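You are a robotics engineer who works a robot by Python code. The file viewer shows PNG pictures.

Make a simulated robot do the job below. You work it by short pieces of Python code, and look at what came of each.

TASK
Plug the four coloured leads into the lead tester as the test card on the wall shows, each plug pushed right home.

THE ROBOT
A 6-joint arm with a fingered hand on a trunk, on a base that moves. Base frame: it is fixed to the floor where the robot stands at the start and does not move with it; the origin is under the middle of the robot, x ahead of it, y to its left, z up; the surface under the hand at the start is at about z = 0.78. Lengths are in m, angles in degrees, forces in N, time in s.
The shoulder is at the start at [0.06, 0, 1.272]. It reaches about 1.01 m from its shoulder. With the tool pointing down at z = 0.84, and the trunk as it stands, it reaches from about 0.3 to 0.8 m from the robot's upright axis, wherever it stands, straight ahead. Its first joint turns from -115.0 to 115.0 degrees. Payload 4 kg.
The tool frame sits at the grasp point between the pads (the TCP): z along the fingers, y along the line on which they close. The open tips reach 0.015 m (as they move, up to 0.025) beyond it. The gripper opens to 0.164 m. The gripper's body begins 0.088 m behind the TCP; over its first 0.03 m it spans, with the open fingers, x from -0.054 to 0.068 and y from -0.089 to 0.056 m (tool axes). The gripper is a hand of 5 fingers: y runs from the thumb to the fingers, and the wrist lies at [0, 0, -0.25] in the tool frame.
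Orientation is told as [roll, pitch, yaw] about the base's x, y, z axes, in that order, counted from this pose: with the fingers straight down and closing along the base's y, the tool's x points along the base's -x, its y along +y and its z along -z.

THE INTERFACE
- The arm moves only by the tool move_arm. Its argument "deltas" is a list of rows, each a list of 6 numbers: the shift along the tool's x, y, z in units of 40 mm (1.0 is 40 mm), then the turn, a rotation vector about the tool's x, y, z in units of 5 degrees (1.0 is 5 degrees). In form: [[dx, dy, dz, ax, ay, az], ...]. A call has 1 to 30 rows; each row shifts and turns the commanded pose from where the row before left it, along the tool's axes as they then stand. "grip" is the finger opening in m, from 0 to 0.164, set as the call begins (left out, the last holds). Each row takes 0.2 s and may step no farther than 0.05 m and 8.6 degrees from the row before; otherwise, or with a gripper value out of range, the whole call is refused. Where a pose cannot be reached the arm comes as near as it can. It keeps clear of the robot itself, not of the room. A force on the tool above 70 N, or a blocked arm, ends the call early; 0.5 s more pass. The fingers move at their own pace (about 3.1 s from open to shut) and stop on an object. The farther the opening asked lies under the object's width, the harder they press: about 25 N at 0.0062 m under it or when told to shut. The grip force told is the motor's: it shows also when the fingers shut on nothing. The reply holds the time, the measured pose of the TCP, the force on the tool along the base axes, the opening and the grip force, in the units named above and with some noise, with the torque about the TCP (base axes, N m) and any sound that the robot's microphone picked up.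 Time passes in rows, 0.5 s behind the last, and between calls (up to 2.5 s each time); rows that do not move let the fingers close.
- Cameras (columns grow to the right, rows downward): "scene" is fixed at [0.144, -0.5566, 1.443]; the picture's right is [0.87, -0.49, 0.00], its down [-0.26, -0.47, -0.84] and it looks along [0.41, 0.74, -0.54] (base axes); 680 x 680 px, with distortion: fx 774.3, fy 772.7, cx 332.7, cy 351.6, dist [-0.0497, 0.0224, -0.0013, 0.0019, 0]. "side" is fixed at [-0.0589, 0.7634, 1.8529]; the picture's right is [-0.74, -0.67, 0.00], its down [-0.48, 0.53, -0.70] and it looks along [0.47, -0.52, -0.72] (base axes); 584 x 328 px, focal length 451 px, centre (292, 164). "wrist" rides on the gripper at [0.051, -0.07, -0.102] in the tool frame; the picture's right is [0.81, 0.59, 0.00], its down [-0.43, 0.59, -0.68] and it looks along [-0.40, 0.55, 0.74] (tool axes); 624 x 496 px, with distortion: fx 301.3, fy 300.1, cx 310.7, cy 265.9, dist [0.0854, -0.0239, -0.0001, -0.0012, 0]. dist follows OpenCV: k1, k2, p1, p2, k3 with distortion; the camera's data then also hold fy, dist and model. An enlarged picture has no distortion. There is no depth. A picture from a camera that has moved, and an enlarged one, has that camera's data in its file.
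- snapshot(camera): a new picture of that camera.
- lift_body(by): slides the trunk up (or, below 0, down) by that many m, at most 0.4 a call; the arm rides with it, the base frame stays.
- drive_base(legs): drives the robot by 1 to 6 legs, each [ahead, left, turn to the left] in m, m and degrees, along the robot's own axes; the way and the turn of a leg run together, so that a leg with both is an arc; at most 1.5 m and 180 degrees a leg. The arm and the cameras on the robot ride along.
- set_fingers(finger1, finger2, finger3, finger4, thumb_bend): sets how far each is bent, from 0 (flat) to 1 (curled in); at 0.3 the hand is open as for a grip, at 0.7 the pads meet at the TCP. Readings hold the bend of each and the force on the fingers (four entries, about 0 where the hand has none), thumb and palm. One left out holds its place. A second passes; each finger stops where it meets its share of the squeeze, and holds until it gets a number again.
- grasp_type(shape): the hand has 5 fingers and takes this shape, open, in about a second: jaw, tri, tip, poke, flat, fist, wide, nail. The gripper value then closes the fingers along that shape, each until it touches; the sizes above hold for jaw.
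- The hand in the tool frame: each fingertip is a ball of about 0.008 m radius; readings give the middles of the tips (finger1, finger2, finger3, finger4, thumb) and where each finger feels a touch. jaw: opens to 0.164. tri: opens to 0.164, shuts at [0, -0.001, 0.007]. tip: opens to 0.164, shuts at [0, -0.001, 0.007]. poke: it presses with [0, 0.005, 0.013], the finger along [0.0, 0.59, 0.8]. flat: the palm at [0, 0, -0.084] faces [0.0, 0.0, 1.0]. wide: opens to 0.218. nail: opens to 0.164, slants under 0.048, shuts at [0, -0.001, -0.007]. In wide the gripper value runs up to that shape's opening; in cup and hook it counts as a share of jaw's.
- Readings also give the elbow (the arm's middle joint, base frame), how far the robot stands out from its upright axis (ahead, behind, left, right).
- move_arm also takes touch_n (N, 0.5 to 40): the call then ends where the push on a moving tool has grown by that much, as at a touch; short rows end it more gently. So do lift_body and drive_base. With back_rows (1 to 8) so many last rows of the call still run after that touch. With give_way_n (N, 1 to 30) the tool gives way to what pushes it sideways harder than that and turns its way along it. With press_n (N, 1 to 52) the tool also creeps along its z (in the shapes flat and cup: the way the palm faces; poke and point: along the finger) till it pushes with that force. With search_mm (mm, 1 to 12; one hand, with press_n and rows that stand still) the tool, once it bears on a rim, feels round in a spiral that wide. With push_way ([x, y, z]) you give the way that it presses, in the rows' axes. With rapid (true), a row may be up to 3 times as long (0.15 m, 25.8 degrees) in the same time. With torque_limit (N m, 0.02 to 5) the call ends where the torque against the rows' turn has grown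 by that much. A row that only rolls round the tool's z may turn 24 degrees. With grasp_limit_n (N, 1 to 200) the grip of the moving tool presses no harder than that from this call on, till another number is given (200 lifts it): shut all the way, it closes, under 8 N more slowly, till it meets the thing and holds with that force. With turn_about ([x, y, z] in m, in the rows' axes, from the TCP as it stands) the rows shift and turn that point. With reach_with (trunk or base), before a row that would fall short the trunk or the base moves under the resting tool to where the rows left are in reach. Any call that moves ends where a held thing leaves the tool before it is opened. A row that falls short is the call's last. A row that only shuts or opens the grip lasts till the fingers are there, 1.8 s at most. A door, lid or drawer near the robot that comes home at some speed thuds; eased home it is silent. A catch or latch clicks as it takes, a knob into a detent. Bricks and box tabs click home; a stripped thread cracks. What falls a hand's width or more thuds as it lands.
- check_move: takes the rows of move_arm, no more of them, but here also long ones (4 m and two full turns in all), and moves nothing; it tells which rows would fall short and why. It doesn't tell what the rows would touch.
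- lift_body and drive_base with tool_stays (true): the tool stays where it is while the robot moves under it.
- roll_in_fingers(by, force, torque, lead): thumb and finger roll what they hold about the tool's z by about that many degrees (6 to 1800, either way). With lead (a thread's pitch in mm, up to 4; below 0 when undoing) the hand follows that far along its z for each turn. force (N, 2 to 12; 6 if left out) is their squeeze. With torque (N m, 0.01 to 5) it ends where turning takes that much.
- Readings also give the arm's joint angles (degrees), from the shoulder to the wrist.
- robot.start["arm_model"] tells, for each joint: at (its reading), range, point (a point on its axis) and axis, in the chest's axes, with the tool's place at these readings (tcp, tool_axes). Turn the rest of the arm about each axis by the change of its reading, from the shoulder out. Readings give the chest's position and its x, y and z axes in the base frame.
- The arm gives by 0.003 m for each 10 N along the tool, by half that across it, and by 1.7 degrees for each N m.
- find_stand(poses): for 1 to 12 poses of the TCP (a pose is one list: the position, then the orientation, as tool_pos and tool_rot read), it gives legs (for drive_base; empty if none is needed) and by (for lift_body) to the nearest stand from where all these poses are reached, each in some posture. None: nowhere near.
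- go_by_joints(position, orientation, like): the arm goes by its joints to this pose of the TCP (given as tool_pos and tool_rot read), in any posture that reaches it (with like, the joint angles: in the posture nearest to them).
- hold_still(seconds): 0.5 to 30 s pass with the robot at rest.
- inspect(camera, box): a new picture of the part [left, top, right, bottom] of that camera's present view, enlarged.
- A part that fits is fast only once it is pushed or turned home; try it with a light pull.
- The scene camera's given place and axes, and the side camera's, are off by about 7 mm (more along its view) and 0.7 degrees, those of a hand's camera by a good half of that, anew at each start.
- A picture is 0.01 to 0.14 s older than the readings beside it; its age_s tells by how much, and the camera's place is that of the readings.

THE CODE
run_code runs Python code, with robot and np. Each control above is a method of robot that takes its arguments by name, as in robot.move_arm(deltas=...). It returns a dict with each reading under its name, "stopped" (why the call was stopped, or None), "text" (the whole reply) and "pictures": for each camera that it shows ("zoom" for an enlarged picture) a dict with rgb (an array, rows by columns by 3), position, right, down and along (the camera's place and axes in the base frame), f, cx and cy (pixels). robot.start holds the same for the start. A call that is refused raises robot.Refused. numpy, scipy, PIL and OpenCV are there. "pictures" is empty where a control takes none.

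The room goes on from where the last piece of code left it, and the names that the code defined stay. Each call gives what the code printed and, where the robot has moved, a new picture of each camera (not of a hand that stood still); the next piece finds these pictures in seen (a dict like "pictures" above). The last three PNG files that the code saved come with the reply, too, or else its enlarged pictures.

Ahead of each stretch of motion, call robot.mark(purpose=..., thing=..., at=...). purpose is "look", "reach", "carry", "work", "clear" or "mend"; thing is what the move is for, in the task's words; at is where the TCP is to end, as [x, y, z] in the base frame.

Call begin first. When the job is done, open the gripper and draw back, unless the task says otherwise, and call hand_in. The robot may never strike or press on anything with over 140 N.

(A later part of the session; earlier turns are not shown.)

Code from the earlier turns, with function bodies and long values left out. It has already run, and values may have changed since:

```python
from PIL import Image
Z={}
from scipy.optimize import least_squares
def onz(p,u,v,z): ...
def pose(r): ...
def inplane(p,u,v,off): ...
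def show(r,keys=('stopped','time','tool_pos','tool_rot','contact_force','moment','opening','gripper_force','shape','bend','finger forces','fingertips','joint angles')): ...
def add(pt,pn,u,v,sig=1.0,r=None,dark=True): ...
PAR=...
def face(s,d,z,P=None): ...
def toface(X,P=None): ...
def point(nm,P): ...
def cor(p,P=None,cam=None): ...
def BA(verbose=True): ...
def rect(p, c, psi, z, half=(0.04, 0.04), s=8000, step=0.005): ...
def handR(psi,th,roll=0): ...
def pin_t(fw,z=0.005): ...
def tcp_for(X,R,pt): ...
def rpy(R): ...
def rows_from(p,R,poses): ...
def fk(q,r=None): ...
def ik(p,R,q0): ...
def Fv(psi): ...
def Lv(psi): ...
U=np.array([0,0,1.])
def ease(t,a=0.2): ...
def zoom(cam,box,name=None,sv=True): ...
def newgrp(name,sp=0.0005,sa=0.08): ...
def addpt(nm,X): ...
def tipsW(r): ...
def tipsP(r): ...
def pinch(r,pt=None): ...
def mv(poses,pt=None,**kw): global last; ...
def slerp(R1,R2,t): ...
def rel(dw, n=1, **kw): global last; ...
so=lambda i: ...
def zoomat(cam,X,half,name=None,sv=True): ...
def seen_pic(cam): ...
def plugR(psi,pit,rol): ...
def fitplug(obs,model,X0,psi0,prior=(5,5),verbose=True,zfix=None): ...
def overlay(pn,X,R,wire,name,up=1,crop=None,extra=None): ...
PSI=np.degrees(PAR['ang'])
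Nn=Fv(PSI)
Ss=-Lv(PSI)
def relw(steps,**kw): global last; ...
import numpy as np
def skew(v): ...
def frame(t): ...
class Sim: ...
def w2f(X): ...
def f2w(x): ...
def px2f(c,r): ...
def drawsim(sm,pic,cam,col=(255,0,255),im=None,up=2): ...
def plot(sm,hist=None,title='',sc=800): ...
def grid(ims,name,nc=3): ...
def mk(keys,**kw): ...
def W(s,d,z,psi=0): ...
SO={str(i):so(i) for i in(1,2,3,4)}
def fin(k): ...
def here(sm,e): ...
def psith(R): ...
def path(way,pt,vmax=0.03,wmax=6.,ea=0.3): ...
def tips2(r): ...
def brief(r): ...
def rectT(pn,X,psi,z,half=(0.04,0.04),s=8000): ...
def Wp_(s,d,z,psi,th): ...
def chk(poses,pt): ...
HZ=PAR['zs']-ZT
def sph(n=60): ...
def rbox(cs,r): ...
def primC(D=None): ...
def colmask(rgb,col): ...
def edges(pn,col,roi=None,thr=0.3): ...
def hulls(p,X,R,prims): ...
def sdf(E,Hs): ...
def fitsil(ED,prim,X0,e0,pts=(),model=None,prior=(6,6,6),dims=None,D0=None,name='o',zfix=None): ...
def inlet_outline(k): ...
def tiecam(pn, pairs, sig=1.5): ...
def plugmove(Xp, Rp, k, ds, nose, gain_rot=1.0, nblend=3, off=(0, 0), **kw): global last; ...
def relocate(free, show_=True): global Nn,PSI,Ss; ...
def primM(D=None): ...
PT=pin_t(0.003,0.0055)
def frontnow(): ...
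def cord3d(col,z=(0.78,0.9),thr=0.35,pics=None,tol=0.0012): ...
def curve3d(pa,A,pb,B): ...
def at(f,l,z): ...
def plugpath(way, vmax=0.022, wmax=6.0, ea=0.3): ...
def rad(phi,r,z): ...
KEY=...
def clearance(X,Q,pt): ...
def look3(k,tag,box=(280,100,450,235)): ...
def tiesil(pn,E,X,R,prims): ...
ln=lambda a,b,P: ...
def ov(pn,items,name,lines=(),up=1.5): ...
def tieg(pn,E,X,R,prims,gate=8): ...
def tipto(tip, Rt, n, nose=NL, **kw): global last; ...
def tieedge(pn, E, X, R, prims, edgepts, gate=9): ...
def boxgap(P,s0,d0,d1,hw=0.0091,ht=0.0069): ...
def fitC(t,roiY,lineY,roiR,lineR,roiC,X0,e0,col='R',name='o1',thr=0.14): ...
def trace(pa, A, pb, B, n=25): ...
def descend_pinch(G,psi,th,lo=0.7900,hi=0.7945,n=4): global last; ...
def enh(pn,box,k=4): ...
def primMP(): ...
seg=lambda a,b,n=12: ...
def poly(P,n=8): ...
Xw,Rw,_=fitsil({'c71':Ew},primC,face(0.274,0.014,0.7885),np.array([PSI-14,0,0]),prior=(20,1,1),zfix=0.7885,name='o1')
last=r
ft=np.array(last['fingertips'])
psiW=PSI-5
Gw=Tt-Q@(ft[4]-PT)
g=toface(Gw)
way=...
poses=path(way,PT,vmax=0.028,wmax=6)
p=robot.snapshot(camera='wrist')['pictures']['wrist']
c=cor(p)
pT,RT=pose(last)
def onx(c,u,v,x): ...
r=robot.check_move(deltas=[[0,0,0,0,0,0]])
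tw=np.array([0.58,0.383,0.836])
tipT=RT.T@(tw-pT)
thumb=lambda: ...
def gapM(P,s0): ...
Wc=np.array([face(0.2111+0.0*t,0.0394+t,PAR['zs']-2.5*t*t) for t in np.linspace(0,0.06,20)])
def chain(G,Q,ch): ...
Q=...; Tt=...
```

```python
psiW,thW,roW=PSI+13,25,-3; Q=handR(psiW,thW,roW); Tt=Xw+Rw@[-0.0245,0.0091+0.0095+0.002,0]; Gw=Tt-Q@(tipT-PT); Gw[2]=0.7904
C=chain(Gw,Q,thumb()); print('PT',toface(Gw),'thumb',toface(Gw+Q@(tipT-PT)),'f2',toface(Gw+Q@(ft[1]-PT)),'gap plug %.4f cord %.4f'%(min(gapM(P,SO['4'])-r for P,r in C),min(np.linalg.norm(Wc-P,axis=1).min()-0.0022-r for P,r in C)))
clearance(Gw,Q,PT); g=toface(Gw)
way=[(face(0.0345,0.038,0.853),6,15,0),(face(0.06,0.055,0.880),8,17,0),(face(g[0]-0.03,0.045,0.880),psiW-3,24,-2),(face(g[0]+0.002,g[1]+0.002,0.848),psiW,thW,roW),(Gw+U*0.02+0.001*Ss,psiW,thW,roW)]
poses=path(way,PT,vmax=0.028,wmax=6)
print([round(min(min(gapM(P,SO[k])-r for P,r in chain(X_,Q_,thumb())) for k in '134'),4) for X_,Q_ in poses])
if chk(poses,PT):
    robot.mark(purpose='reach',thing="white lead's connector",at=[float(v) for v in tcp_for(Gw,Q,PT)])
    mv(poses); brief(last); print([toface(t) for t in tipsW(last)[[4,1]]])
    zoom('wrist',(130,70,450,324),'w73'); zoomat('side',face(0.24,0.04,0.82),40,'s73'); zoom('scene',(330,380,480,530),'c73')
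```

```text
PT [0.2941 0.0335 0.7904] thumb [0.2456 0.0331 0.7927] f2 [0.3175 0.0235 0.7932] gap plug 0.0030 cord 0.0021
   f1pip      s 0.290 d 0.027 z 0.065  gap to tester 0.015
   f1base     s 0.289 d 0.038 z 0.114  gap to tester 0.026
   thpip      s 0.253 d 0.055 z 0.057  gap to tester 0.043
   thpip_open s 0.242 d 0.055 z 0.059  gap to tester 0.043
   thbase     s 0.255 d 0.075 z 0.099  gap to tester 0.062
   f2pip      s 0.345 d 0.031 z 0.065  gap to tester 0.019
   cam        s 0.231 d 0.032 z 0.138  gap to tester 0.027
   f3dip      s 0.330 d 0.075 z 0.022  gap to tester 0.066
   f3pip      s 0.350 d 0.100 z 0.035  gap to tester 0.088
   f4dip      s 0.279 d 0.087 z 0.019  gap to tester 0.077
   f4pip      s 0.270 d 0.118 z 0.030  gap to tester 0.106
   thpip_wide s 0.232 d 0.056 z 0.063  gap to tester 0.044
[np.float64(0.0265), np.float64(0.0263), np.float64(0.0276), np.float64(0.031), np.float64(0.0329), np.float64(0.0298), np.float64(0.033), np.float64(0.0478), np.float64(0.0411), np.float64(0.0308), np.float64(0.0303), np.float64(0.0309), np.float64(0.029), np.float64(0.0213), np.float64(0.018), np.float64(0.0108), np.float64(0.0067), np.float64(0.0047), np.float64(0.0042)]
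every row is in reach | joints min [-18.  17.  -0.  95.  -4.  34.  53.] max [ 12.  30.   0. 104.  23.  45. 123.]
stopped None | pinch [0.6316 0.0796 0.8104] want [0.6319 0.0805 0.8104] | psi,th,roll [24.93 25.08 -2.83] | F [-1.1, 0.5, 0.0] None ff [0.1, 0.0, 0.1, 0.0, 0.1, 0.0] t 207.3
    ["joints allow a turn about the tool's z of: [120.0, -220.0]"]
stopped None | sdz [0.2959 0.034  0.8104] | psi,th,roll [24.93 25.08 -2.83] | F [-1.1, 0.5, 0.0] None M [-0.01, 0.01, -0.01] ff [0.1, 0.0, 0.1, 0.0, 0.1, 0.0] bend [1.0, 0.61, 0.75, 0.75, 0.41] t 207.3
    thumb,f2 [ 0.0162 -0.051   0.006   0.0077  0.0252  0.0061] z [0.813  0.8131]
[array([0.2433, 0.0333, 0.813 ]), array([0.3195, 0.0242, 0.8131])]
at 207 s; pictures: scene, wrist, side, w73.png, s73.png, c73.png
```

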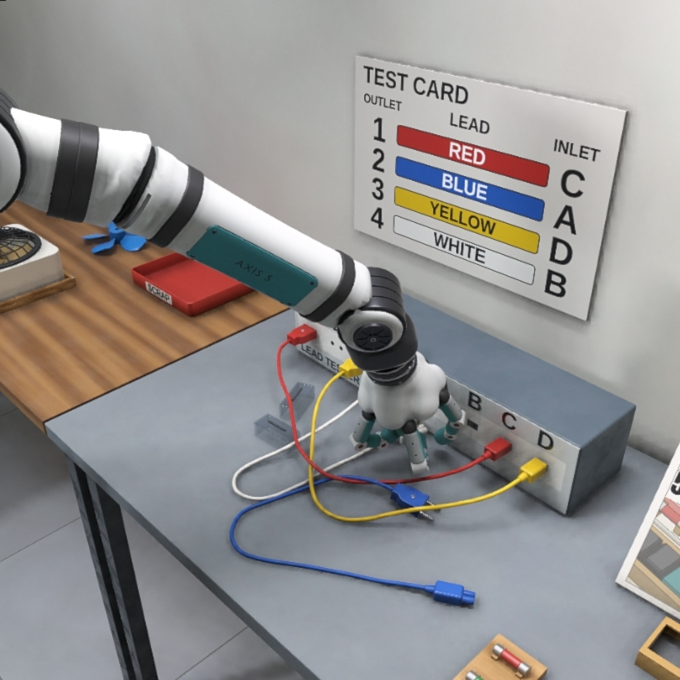

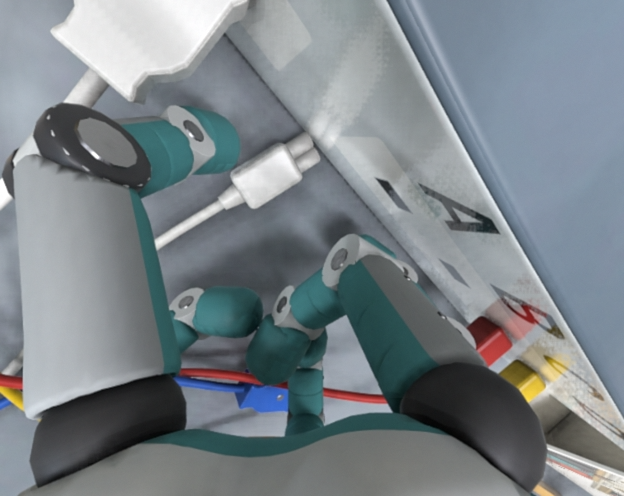

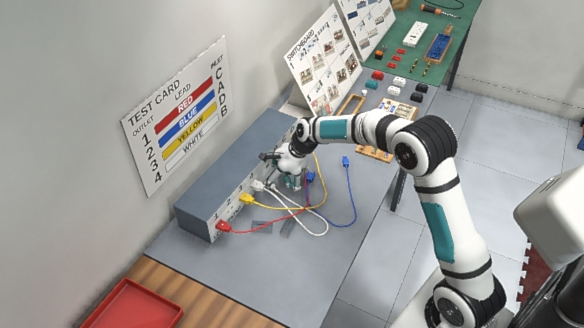

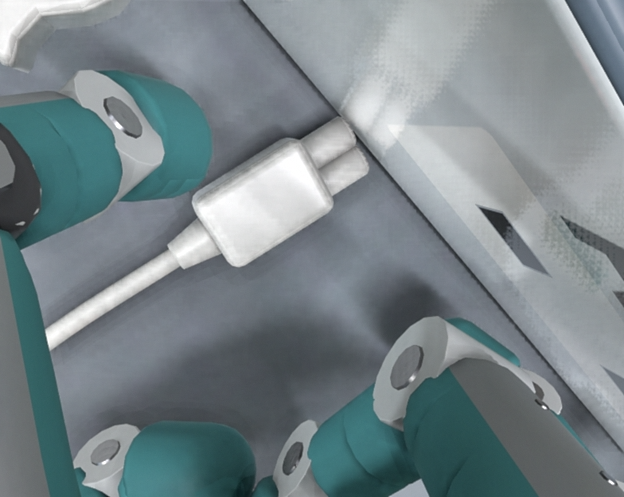

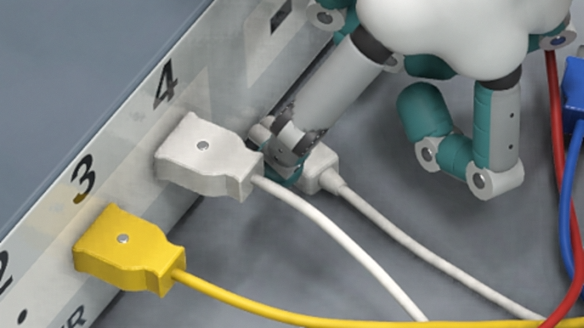

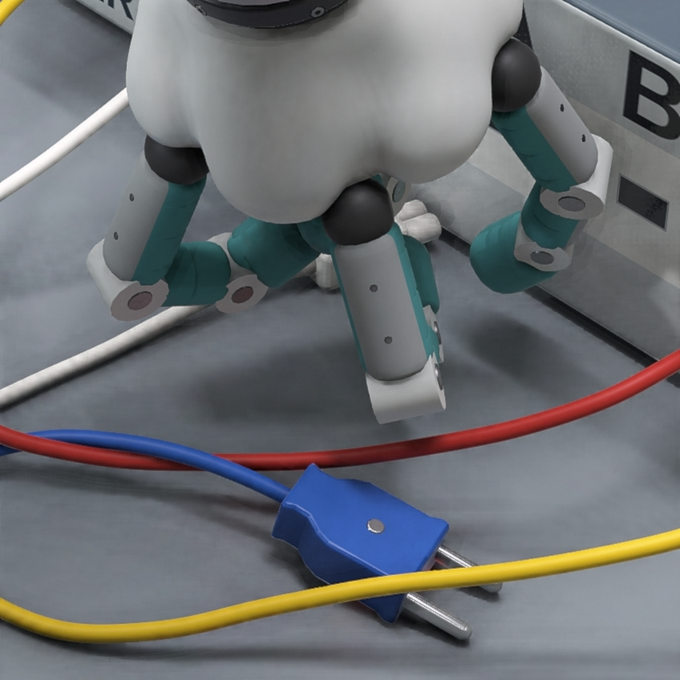

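```python
zoom('side',(280,150,370,201),'s74',sv=False); zoom('scene',(290,440,450,560),'c74',sv=False)
G1=Gw+0.004*Ss-0.001*Nn; G2=Gw+0.008*Ss-0.003*Nn; Q=handR(psiW,thW,roW); X0=pinch(last)
mv([(X0+(G1-X0)*t,Q) for t in (0.2,0.55,0.85,1.0)]+[(G2,Q)],touch_n=4); brief(last); T=tipsW(last)[[4,1]]; print([toface(t) for t in T])
if T[0,2]<0.7945 and T[:,2].min()>0.7895:
    robot.mark(purpose='reach',thing="white lead's connector (draw it out from under the white mains plug)",at=[float(v) for v in pose(last)[0]])
    r=robot.set_fingers(thumb_bend=0.625); last=r; brief(r)
zoom('wrist',(170,90,450,313),'w75'); zoomat('side',face(0.27,0.04,0.80),40,'s75'); zoom('scene',(350,380,480,510),'c75');
```

```text
stopped None | pinch [0.6292 0.0736 0.7911] want [0.6304 0.073  0.7904] | psi,th,roll [25.84 24.89 -2.76] | F [-0.4, 0.6, 0.2] None ff [0.0, 0.0, 0.0, 0.0, 0.0, 0.0] t 209.3
    ["joints allow a turn about the tool's z of: [120.0, -220.0]"]
stopped None | sdz [0.3012 0.0376 0.7911] | psi,th,roll [25.84 24.89 -2.76] | F [-0.4, 0.6, 0.2] None M [-0.03, 0.03, 0.0] ff [0.0, 0.0, 0.0, 0.0, 0.0, 0.0] bend [1.0, 0.61, 0.75, 0.75, 0.41] t 209.3
    thumb,f2 [ 0.0162 -0.051   0.006   0.0077  0.0252  0.0061] z [0.7937 0.7937]
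[array([0.2486, 0.0377, 0.7937]), array([0.3246, 0.0274, 0.7937])]
stopped None | sdz [0.3012 0.0376 0.7911] | psi,th,roll [25.84 24.89 -2.76] | F [-0.1, 0.3, -0.1] [0.04, 0.6, 0.13] M [-0.03, 0.02, 0.01] ff [0.0, 0.0, 0.1, 0.1, 0.1, 0.0] bend [1.0, 0.61, 0.75, 0.75, 0.62] t 210.4
    thumb,f2 [ 0.0076 -0.0217  0.0049  0.0077  0.0252  0.0061] z [0.7925 0.7937]
at 211 s; pictures: scene, wrist, side, w75.png, s75.png, c75.png
```

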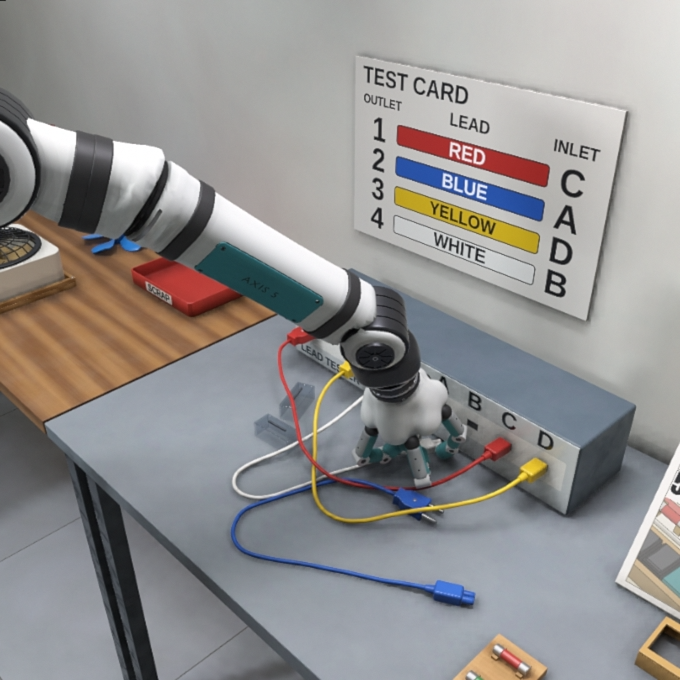

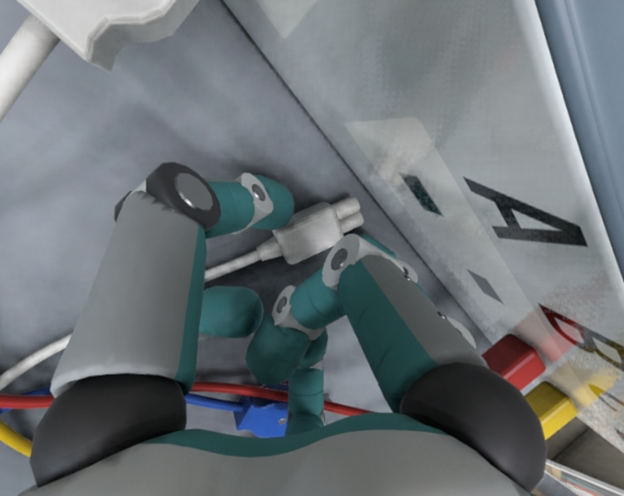

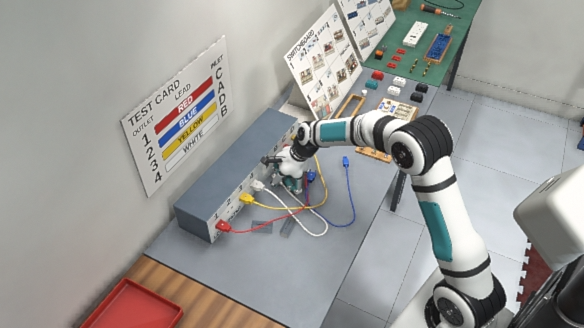

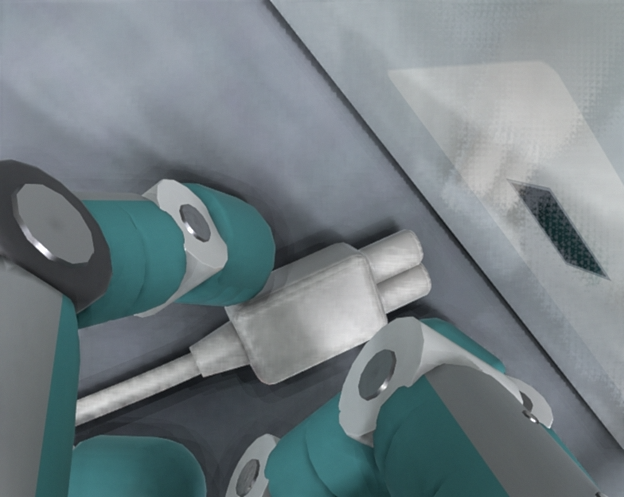

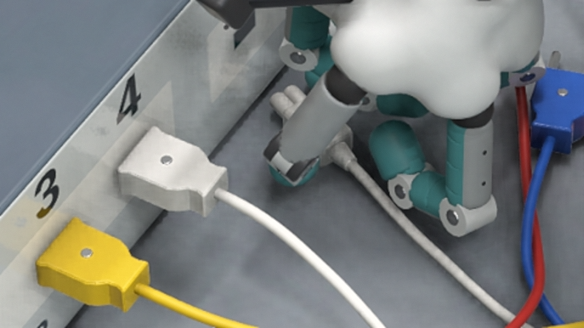

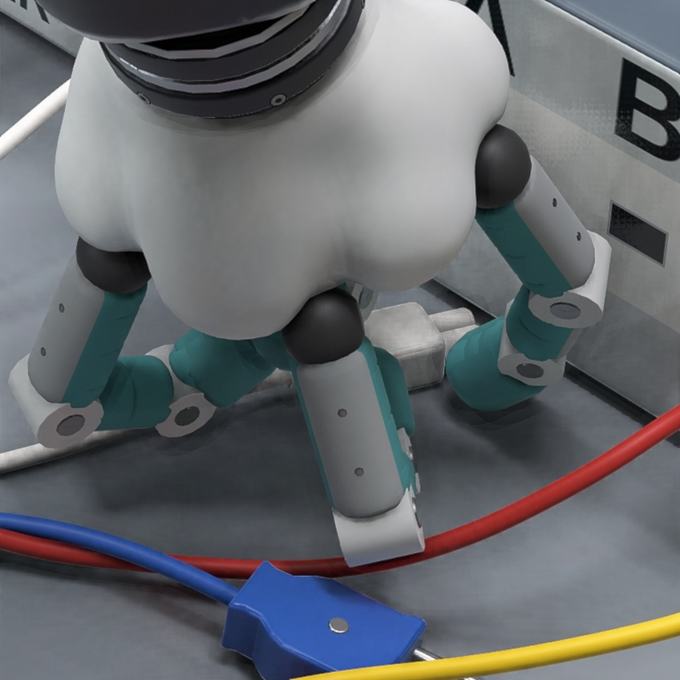

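```python
Ew=np.vstack([poly([(275,272),(335,243),(347,243)]),poly([(365,249),(405,229),(414,233)]),poly([(431,280),(428,293),(390,313)]),poly([(345,350),(275,383),(262,380)]),poly([(205,374),(245,364)]),poly([(192,347),(226,322)]),poly([(226,312),(229,320)],4)])
Es=np.vstack([poly([(271,104),(274,95)],4),poly([(291,86),(303,94)],4)])
Ec=np.vstack([poly([(372,311),(412,302)]),poly([(436,314),(468,308)]),poly([(412,389),(438,383)])])
Xw,Rw,_=fitsil({'w75':Ew},primC,face(0.303,0.016,0.7885),np.array([PSI-22,0,0]),prior=(20,0.5,0.5),zfix=0.7887,name='o1')
ov('s75',[(Xw,Rw,primC())],'o2',up=1); ov('c75',[(Xw,Rw,primC())],'o0',up=1)
psiC=np.degrees(np.arctan2(Rw[1,0],Rw[0,0]))
thumbS=lambda:[(np.array([0,-0.045,-0.092]),0.012),(np.array([0,-0.058,-0.042]),0.0115),(np.array([0,-0.039,-0.013]),0.0095),(np.array([0,-0.023,0.005]),0.0095)]
for dp in (0,5,10):
  for th in (23,):
    Q=handR(psiC+dp,th,0); G=Xw+Rw@[-0.0225,0.003,0]; G[2]=0.7908; C=chain(G,Q,thumbS())
    print(dp,th,toface(G),'gap plug %.4f cord %.4f face %.4f'%(min(gapM(P,SO['4'])-r for P,r in C),min(np.linalg.norm(Wc-P,axis=1).min()-0.0022-r for P,r in C),min(toface(P)[1]-r for P,r in C)))
clearance(G,handR(psiC+5,23),PT)
```

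```text
front sdz [0.3076 0.0198 0.7887] psi-PSI,pitch,roll [-16.37  -0.03   0.01]  {'w75': (26, 1.19)}
0 23 [0.2984 0.0405 0.7908] gap plug 0.0120 cord 0.0209 face 0.0181
5 23 [0.2984 0.0405 0.7908] gap plug 0.0125 cord 0.0191 face 0.0226
10 23 [0.2984 0.0405 0.7908] gap plug 0.0115 cord 0.0184 face 0.0250
   f1pip      s 0.300 d 0.031 z 0.065  gap to tester 0.019
   f1base     s 0.299 d 0.040 z 0.115  gap to tester 0.028
   thpip      s 0.254 d 0.042 z 0.060  gap to tester 0.030
   thpip_open s 0.245 d 0.037 z 0.063  gap to tester 0.025
   thbase     s 0.251 d 0.060 z 0.103  gap to tester 0.047
   f2pip      s 0.349 d 0.058 z 0.063  gap to tester 0.046
   cam        s 0.249 d 0.010 z 0.141  gap to tester 0.018
   f3dip      s 0.315 d 0.093 z 0.023  gap to tester 0.083
   f3pip      s 0.324 d 0.123 z 0.036  gap to tester 0.111
   f4dip      s 0.263 d 0.083 z 0.023  gap to tester 0.073
   f4pip      s 0.243 d 0.107 z 0.036  gap to tester 0.095
   thpip_wide s 0.236 d 0.034 z 0.067  gap to tester 0.022
at 211 s; pictures: o1.png, o2.png, o0.png
```

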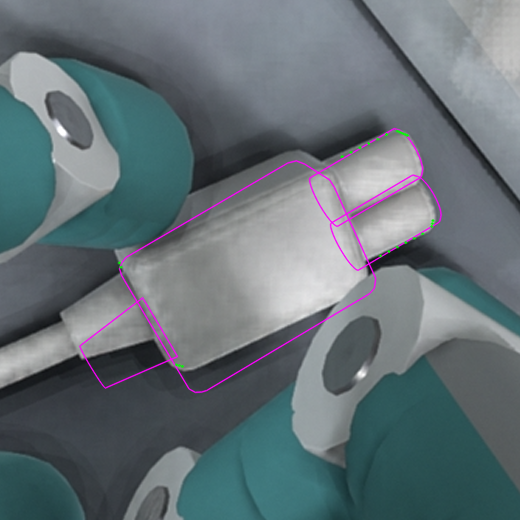

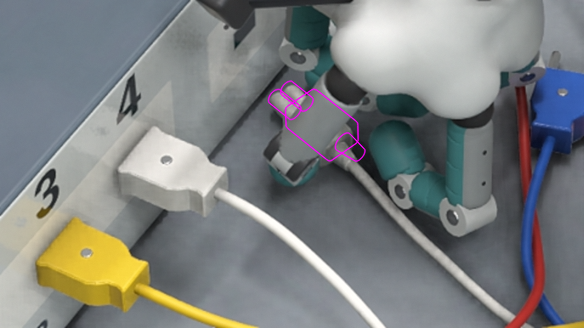

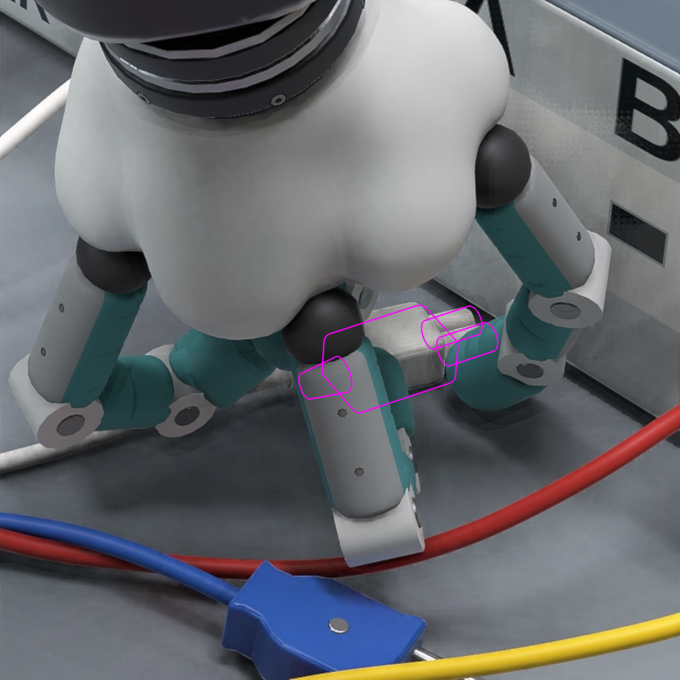

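```python
def fitman(ED,prim,X0,e0,prior=(20,0.5,0.5),zfix=None,name='o1',wt=None):
    C={pn:cor(Z[pn]) for pn in ED}; P=prim(); e0=np.array(e0,float)
    def f(x):
        R=plugR(*x[3:6]); out=[sdf(ED[pn],hulls(C[pn],x[:3]/1000,R,P))/1.5*(wt or {}).get(pn,1) for pn in ED]+[(x[3:6]-e0)/np.array(prior)]
        if zfix is not None: out.append([(x[2]-zfix*1000)/0.1])
        return np.concatenate(out)
    best=None
    for dx in ((0,0),(2,0),(-2,0),(0,2),(0,-2)):
        x=np.r_[np.array(X0)*1000+[dx[0],dx[1],0],e0]
        for fs in (6,1.5): r=least_squares(f,x,loss='soft_l1',f_scale=fs,max_nfev=40); x=r.x
        if best is None or r.cost<best.cost: best=r
    x=best.x; return fitsil(ED,prim,x[:3]/1000,x[3:6],prior=np.minimum(prior,1),zfix=zfix,name=name)[:2]
Xw,Rw=fitman({'w75':Ew},primC,face(0.306,0.019,0.7887),[PSI-22,0,0],zfix=0.7887)
ov('s75',[(Xw,Rw,primC())],'o2',up=1); ov('c75',[(Xw,Rw,primC())],'o0',up=1)
```

```text
front sdz [0.3066 0.0199 0.7887] psi-PSI,pitch,roll [-23.21  -0.22   0.27]  {'w75': (60, 0.95)}
at 211 s; pictures: o1.png, o2.png, o0.png
```

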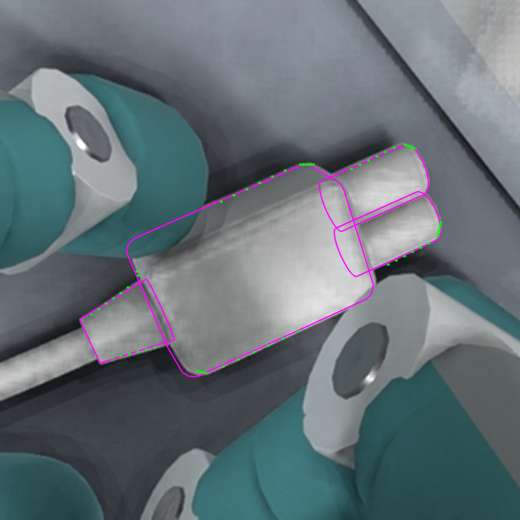

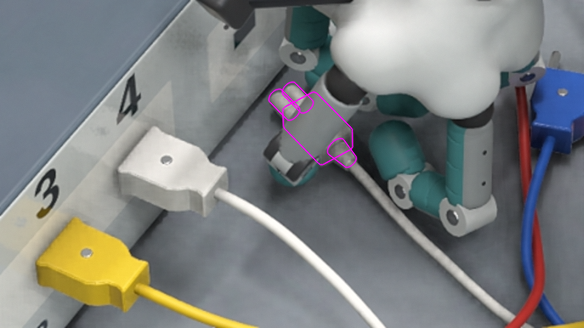

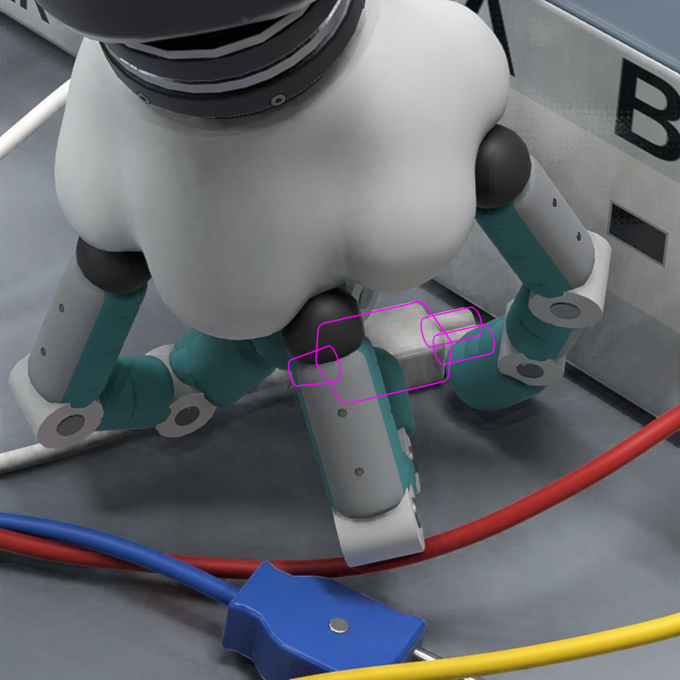

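```python
Xw=face(0.3061,0.0202,0.7887); psiC=PSI-23.2; Rw=plugR(psiC,0,0); Gc=Xw+Rw@[-0.0232,0.0022,0]; Gc[2]=0.7909; psiH=psiC+1
ft=np.array(last['fingertips'])
def gapC(P,X,R): 
    q=R.T@(P-X); return min(np.linalg.norm([max(q[0],-0.0296-q[0],0),max(abs(q[1])-0.0091,0)]),np.linalg.norm([max(q[0]-0.0123,-q[0],0),max(abs(q[1])-0.0073,0)]))-0.009
X0=pinch(last); way=[(X0-0.003*Ss+0.0008*U+0.0005*Nn,PSI+6,24.5,-2.5),(Gc+0.0008*U,PSI-12,23.5,-2),(Gc,psiH,23,-1.5)]
poses=path(way,PT,vmax=0.004,wmax=6)
for X_,Q_ in poses: print(round(gapC(X_+Q_@(ft[4]-PT),Xw,Rw),4),round(gapC(X_+Q_@(ft[1]-PT),Xw,Rw),4),round(min(gapM(P,SO['4'])-r for P,r in chain(X_,Q_,thumbS())),4))
clearance(Gc,handR(psiH,23,-1.5),PT); chk(poses,PT)
```

```text
0.0001 0.0016 0.0193
0.002 0.0011 0.0155
0.0041 0.0012 0.0109
0.0054 0.0019 0.0078
0.0061 0.0027 0.0067
0.0062 0.0036 0.0075
0.0062 0.0043 0.0064
0.006 0.0047 0.0056
0.0059 0.0048 0.0053
   f1pip      s 0.297 d 0.032 z 0.065  gap to tester 0.020
   f1base     s 0.293 d 0.039 z 0.115  gap to tester 0.027
   thpip      s 0.250 d 0.033 z 0.059  gap to tester 0.021
   thpip_open s 0.242 d 0.027 z 0.061  gap to tester 0.015
   thbase     s 0.242 d 0.050 z 0.102  gap to tester 0.037
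   f2pip      s 0.340 d 0.067 z 0.064  gap to tester 0.055
   cam        s 0.249 d 0.000 z 0.139  gap to tester 0.015
   f3dip      s 0.301 d 0.095 z 0.023  gap to tester 0.086
   f3pip      s 0.304 d 0.126 z 0.037  gap to tester 0.114
   f4dip      s 0.252 d 0.075 z 0.022  gap to tester 0.066
   f4pip      s 0.227 d 0.095 z 0.035  gap to tester 0.083
   thpip_wide s 0.233 d 0.022 z 0.065  gap to tester 0.010
every row is in reach | joints min [ 6. 30. -0. 97. -6. 27. 52.] max [ 12.  32.   0. 100.  24.  32. 117.]
at 211 s; pictures: scene, wrist, side
```

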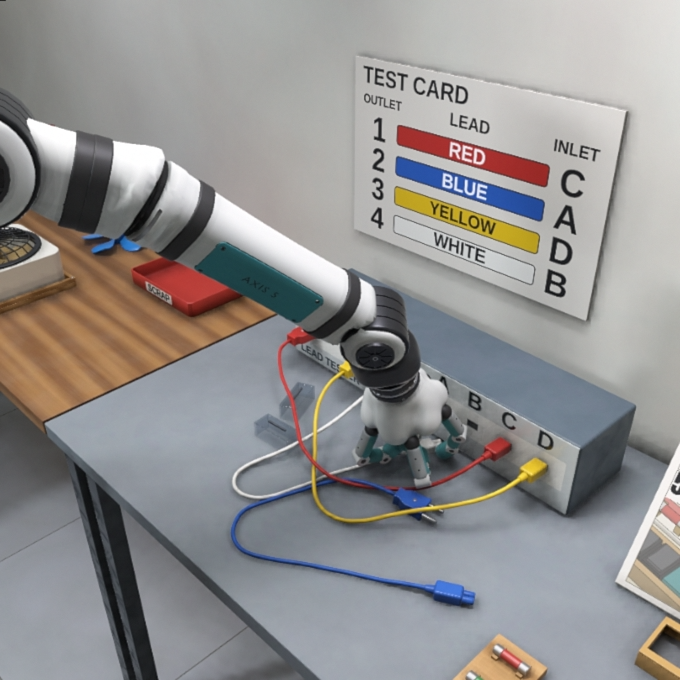

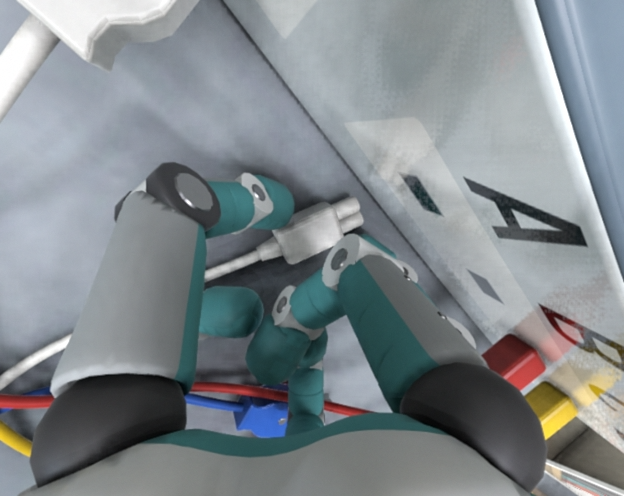

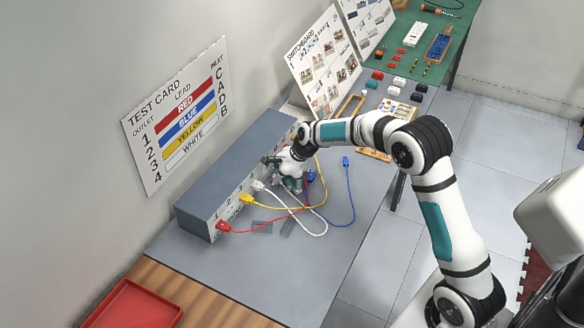

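```python
robot.mark(purpose='reach',thing="white lead's connector",at=[float(v) for v in tcp_for(Gc,handR(psiH,23,-1.5),PT)])
mv(poses,touch_n=5); brief(last); T=tipsW(last)[[4,1]]; print([(Rw.T@(t-Xw)).round(4) for t in T])
zoom('wrist',(200,90,440,281),'w76'); zoom('scene',(350,380,480,510),'c76');
Image.fromarray(rectT('w76',Gc,psiC,0.7955,half=(0.04,0.04),s=7000)).save('o1.png')
```

```text
stopped None | pinch [0.6256 0.0802 0.7897] want [0.6249 0.0791 0.7909] | psi,th,roll [-9.83 23.3  -1.84] | F [0.2, -0.5, -0.5] None ff [0.0, 0.0, 0.1, 0.0, 0.0, 0.1] t 213.0
    ["joints allow a turn about the tool's z of: [50.0, -290.0]"]
stopped None | sdz [0.294  0.0397 0.7897] | psi,th,roll [-9.83 23.3  -1.84] | F [0.2, -0.5, -0.5] None M [0.01, 0.04, 0.02] ff [0.0, 0.0, 0.1, 0.0, 0.0, 0.1] bend [1.0, 0.61, 0.75, 0.75, 0.62] t 213.0
    thumb,f2 [ 0.0067 -0.0207  0.0047  0.0077  0.0252  0.0061] z [0.7913 0.7918]
[array([-0.0199,  0.0243,  0.0026]), array([-0.0177, -0.0216,  0.0031])]
at 213 s; pictures: scene, wrist, side, w76.png, c76.png, o1.png
```

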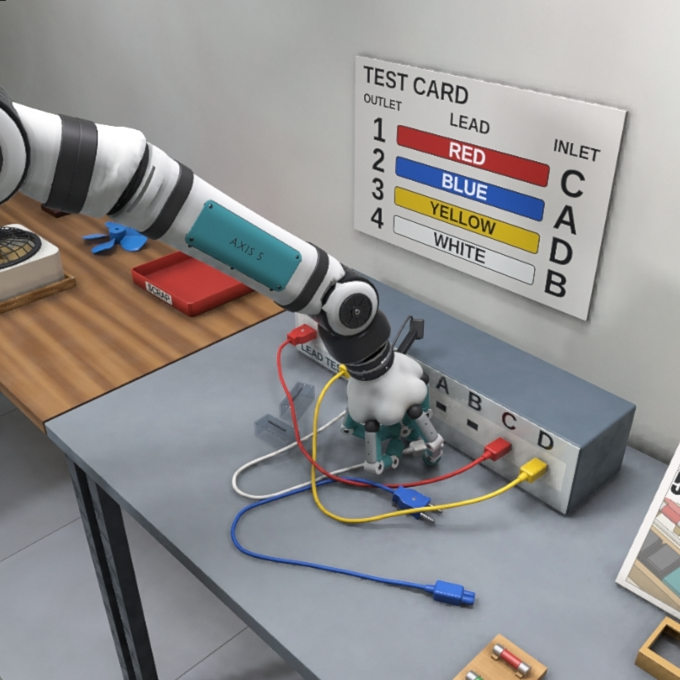

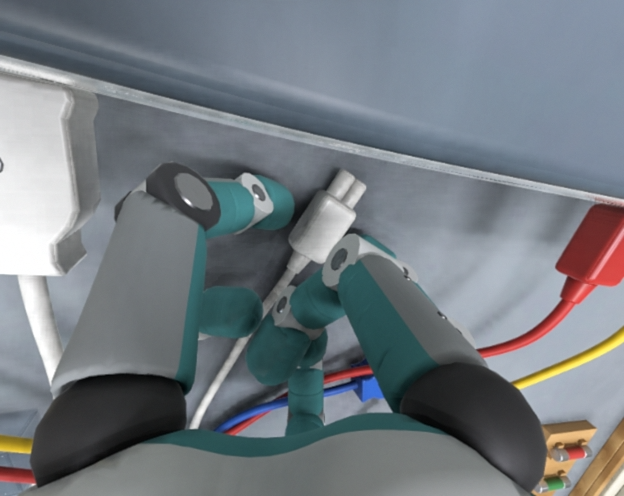

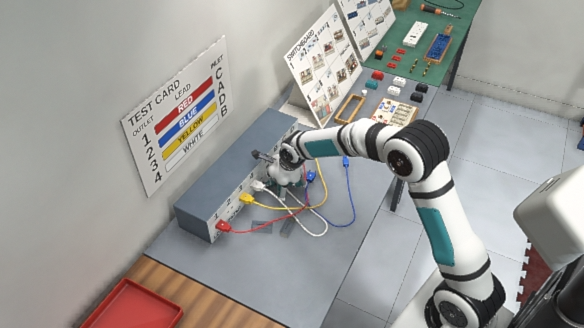

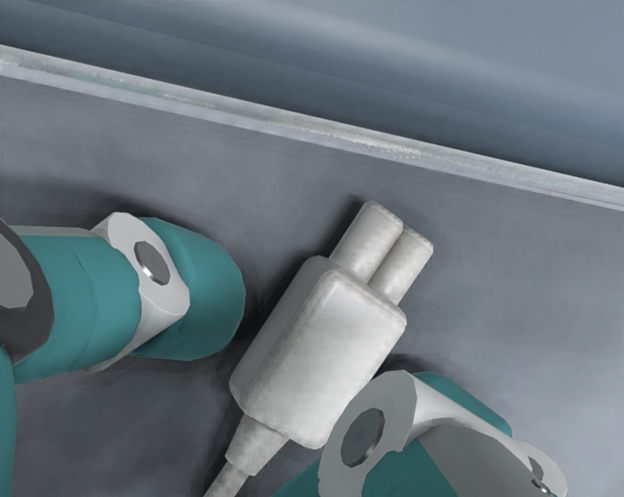

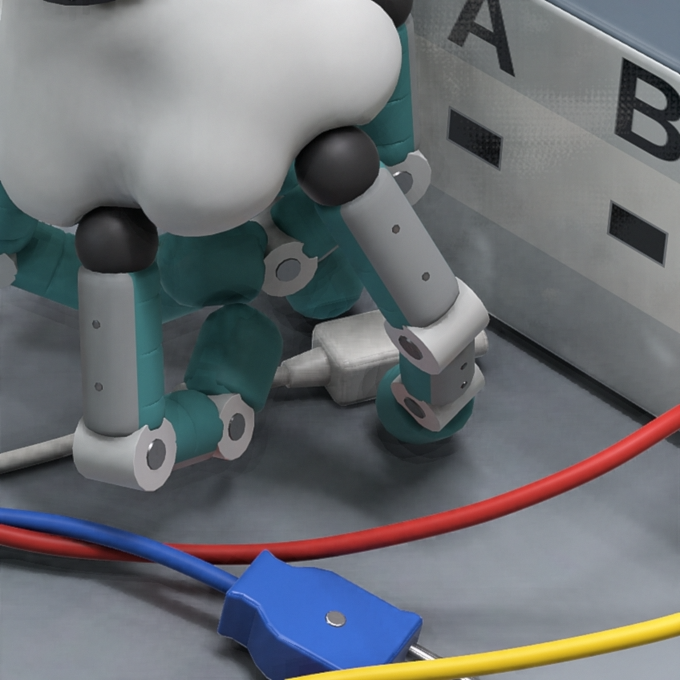

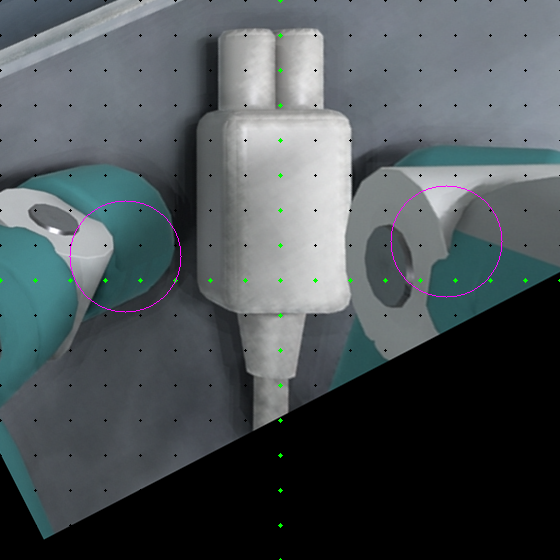

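```python
r=robot.set_fingers(finger2=0.8,thumb_bend=0.8); last=r; brief(r); T=tipsW(last)[[4,1]]; print([(Rw.T@(t-Xw)).round(4) for t in T])
zoom('wrist',(200,90,440,281),'w77'); zoom('scene',(350,380,480,510),'c77');
Image.fromarray(rectT('w77',Gc,psiC,0.7955,half=(0.04,0.04),s=7000)).save('o1.png')
```

```text
stopped None | sdz [0.2938 0.0396 0.7902] | psi,th,roll [-9.77 23.27 -1.93] | F [-0.2, 0.7, 2.3] [0.12, 0.24, 1.01] M [-0.01, -0.02, -0.02] ff [0.0, 11.9, 0.1, 0.0, 12.4, 0.0] bend [1.0, 0.63, 0.75, 0.75, 0.69] t 214.1
    ['touch: [-, [0.01, 0.0158, 0.0061], -, -, [0.0016, -0.0023, 0.0044]]']
    thumb,f2 [ 0.0021 -0.0064  0.0032  0.0057  0.0232  0.0081] z [0.7918 0.7897]
[array([-0.0246,  0.0101,  0.0031]), array([-0.0188, -0.0195,  0.001 ])]
at 214 s; pictures: scene, wrist, side, w77.png, c77.png, o1.png
```

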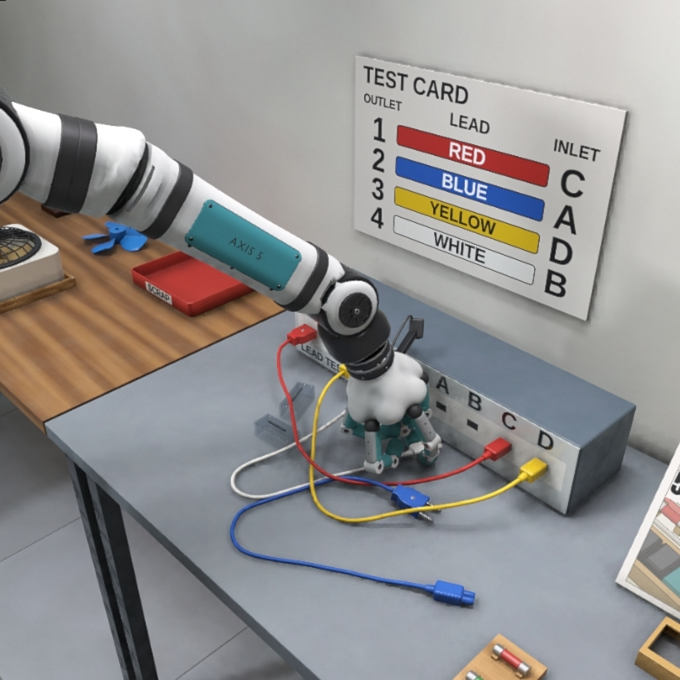

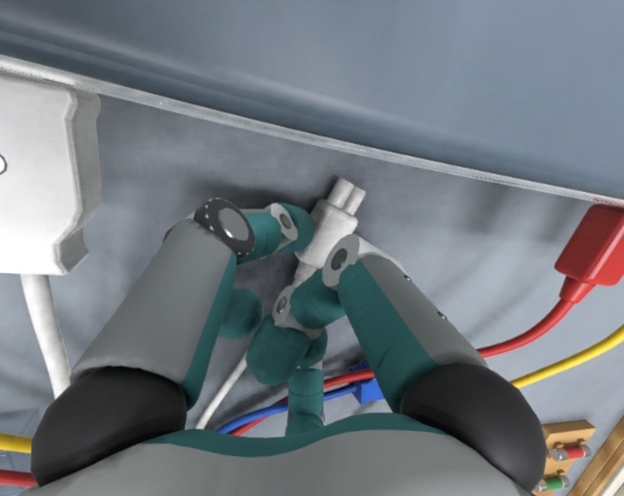

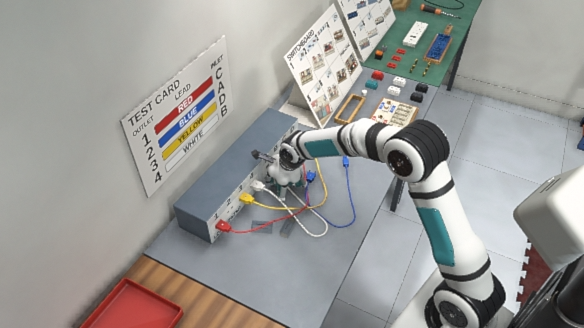

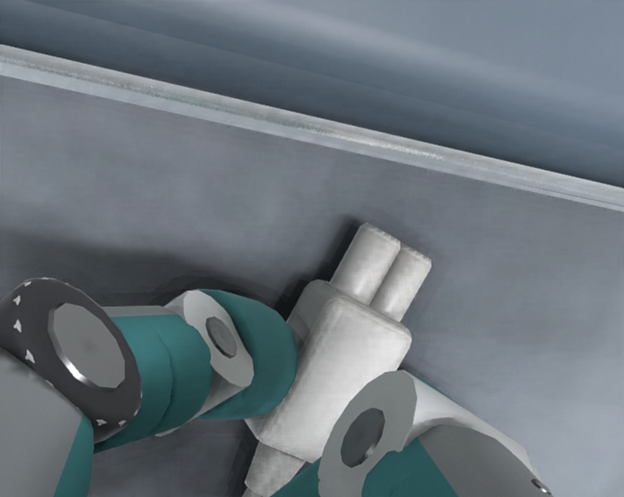

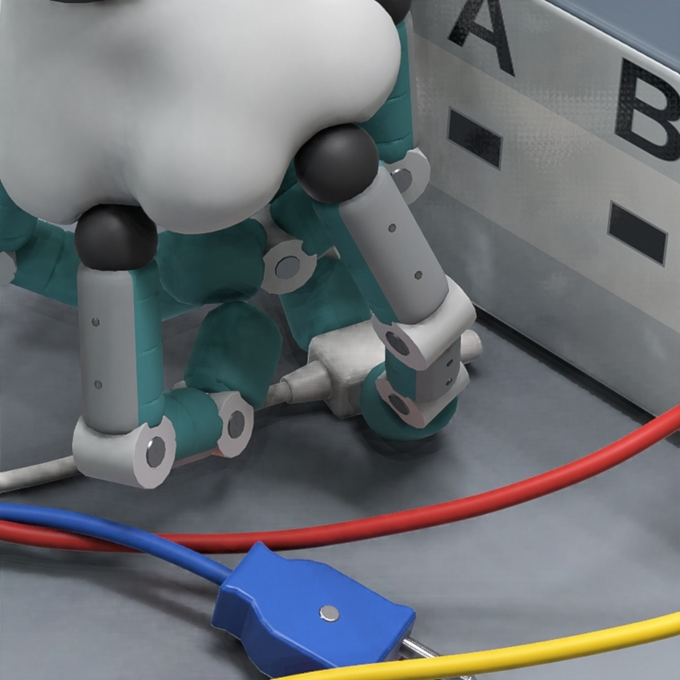

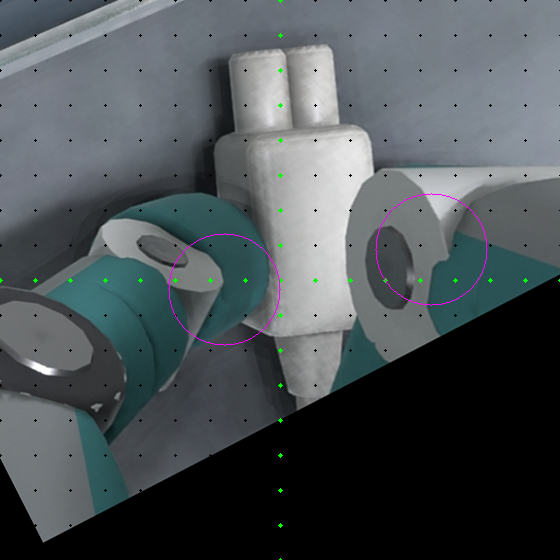

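```python
Ew=np.vstack([poly([(289,318),(308,285),(318,280)]),poly([(331,279),(360,226),(370,223)]),poly([(380,228),(398,239)],5),poly([(412,247),(429,258),(431,266),(403,316)]),poly([(409,331),(411,341),(398,366)]),poly([(246,422),(257,438)],5),poly([(256,450),(245,482)])])
Ec=np.vstack([poly([(309,343),(316,336),(368,322)]),poly([(333,410),(342,417),(360,412)]),poly([(290,372),(306,362)],5),poly([(293,403),(325,399)]),poly([(467,332),(480,338),(481,352),(466,363)],5)])
Xq,Rq=fitman({'w77':Ew,'c77':Ec},primC,Xw+Rw@[-0.002,-0.003,0.001],[psiC+3,0,5],prior=(10,10,10))
T=tipsW(last); print('tips in plug frame',[(Rq.T@(t-Xq)).round(4) for t in T[[4,1]]])
p,R=pose(last); PF=R.T@(Xq-p); PFR=R.T@Rq; Q=plugR(PSI,0,0)@PFR.T; print(psith(Q)); clearance(face(SO['B'],0.005,PAR['zs']),Q,PF)
```

```text
front sdz [0.3072 0.0229 0.7885] psi-PSI,pitch,roll [-17.79  -0.19   2.49]  {'w77': (66, 1.03), 'c77': (30, 1.43)}
tips in plug frame [array([-0.0213,  0.0143,  0.0026]), array([-0.0183, -0.0157,  0.0019])]
(np.float64(8.002232588634708), np.float64(23.64986332261894), np.float64(-4.39998373812012))
   f1pip      s 0.338 d 0.016 z 0.113  gap to tester 0.006
   f1base     s 0.333 d 0.025 z 0.162  gap to tester 0.048
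   thpip      s 0.294 d 0.032 z 0.104  gap to tester 0.020
   thpip_open s 0.284 d 0.029 z 0.106  gap to tester 0.017
   thbase     s 0.290 d 0.050 z 0.146  gap to tester 0.051
   f2pip      s 0.390 d 0.037 z 0.114  gap to tester 0.026
   cam        s 0.279 d 0.001 z 0.184  gap to tester 0.060
   f3dip      s 0.363 d 0.075 z 0.071  gap to tester 0.066
   f3pip      s 0.375 d 0.104 z 0.085  gap to tester 0.092
   f4dip      s 0.311 d 0.071 z 0.067  gap to tester 0.062
   f4pip      s 0.293 d 0.098 z 0.079  gap to tester 0.086
   thpip_wide s 0.274 d 0.026 z 0.109  gap to tester 0.014
at 214 s; pictures: o1.png
```

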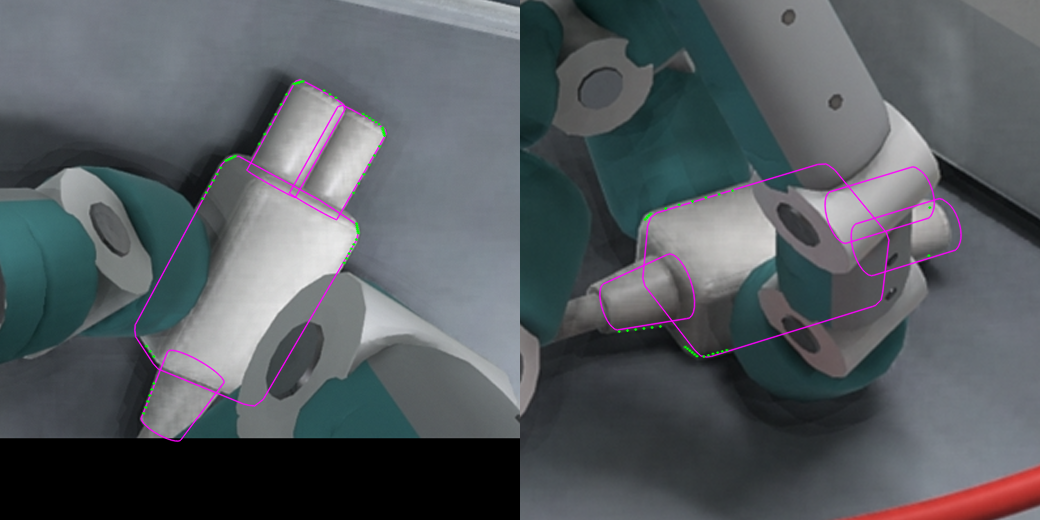

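```python
way=[(0.310,0.0245,0.022,-15,0,2),(0.338,0.0235,0.050,-4,0,0),(SO['B'],0.0185,HZ,0,0.5,0)]
poses=plugpath(way,vmax=0.011); print(len(poses))
if chk(poses,PF):
    robot.mark(purpose='carry',thing="white lead's connector to inlet B",at=[float(v) for v in tcp_for(*poses[-1],PF)])
    mv(poses,PF); brief(last); print(frontnow())
    X=face(SO['B'],0.02,PAR['zs']); zoom('wrist',(260,110,470,277),'w78'); zoomat('scene',X,45,'c78'); zoomat('side',X,40,'s78')
```

```text
10
every row is in reach | joints min [ 5. 27. -0. 95. -7. 28. 81.] max [ 12.  30.   0.  99.   8.  33. 117.]
stopped None | pinch [0.6578 0.0297 0.8364] want [0.6582 0.0308 0.8369] | psi,th,roll [ 7.8  24.2  -3.88] | F [0.1, 0.3, -1.1] None ff [0.1, 11.6, 0.0, 0.0, 12.1, 0.1] t 216.5
    ['touch: [-, [0.0097, 0.0152, 0.0055], -, -, [0.0022, -0.0024, 0.0046]]', "joints allow a turn about the tool's z of: [90.0, -250.0]"]
stopped None | sdz [0.3425 0.0392 0.8376] | psi,th,roll [ 7.8  24.2  -3.88] | F [0.1, 0.3, -1.1] None M [0.0, -0.01, -0.07] ff [0.1, 11.6, 0.0, 0.0, 12.1, 0.1] bend [1.0, 0.63, 0.75, 0.75, 0.69] t 216.5
    ['touch: [-, [0.0097, 0.0152, 0.0055], -, -, [0.0022, -0.0024, 0.0046]]']
    thumb,f2 [ 0.0021 -0.0064  0.0032  0.0043  0.022   0.007 ] z [0.8389 0.8383]
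[0.3503 0.0192 0.8364]
at 217 s; pictures: scene, wrist, side, w78.png, c78.png, s78.png
```

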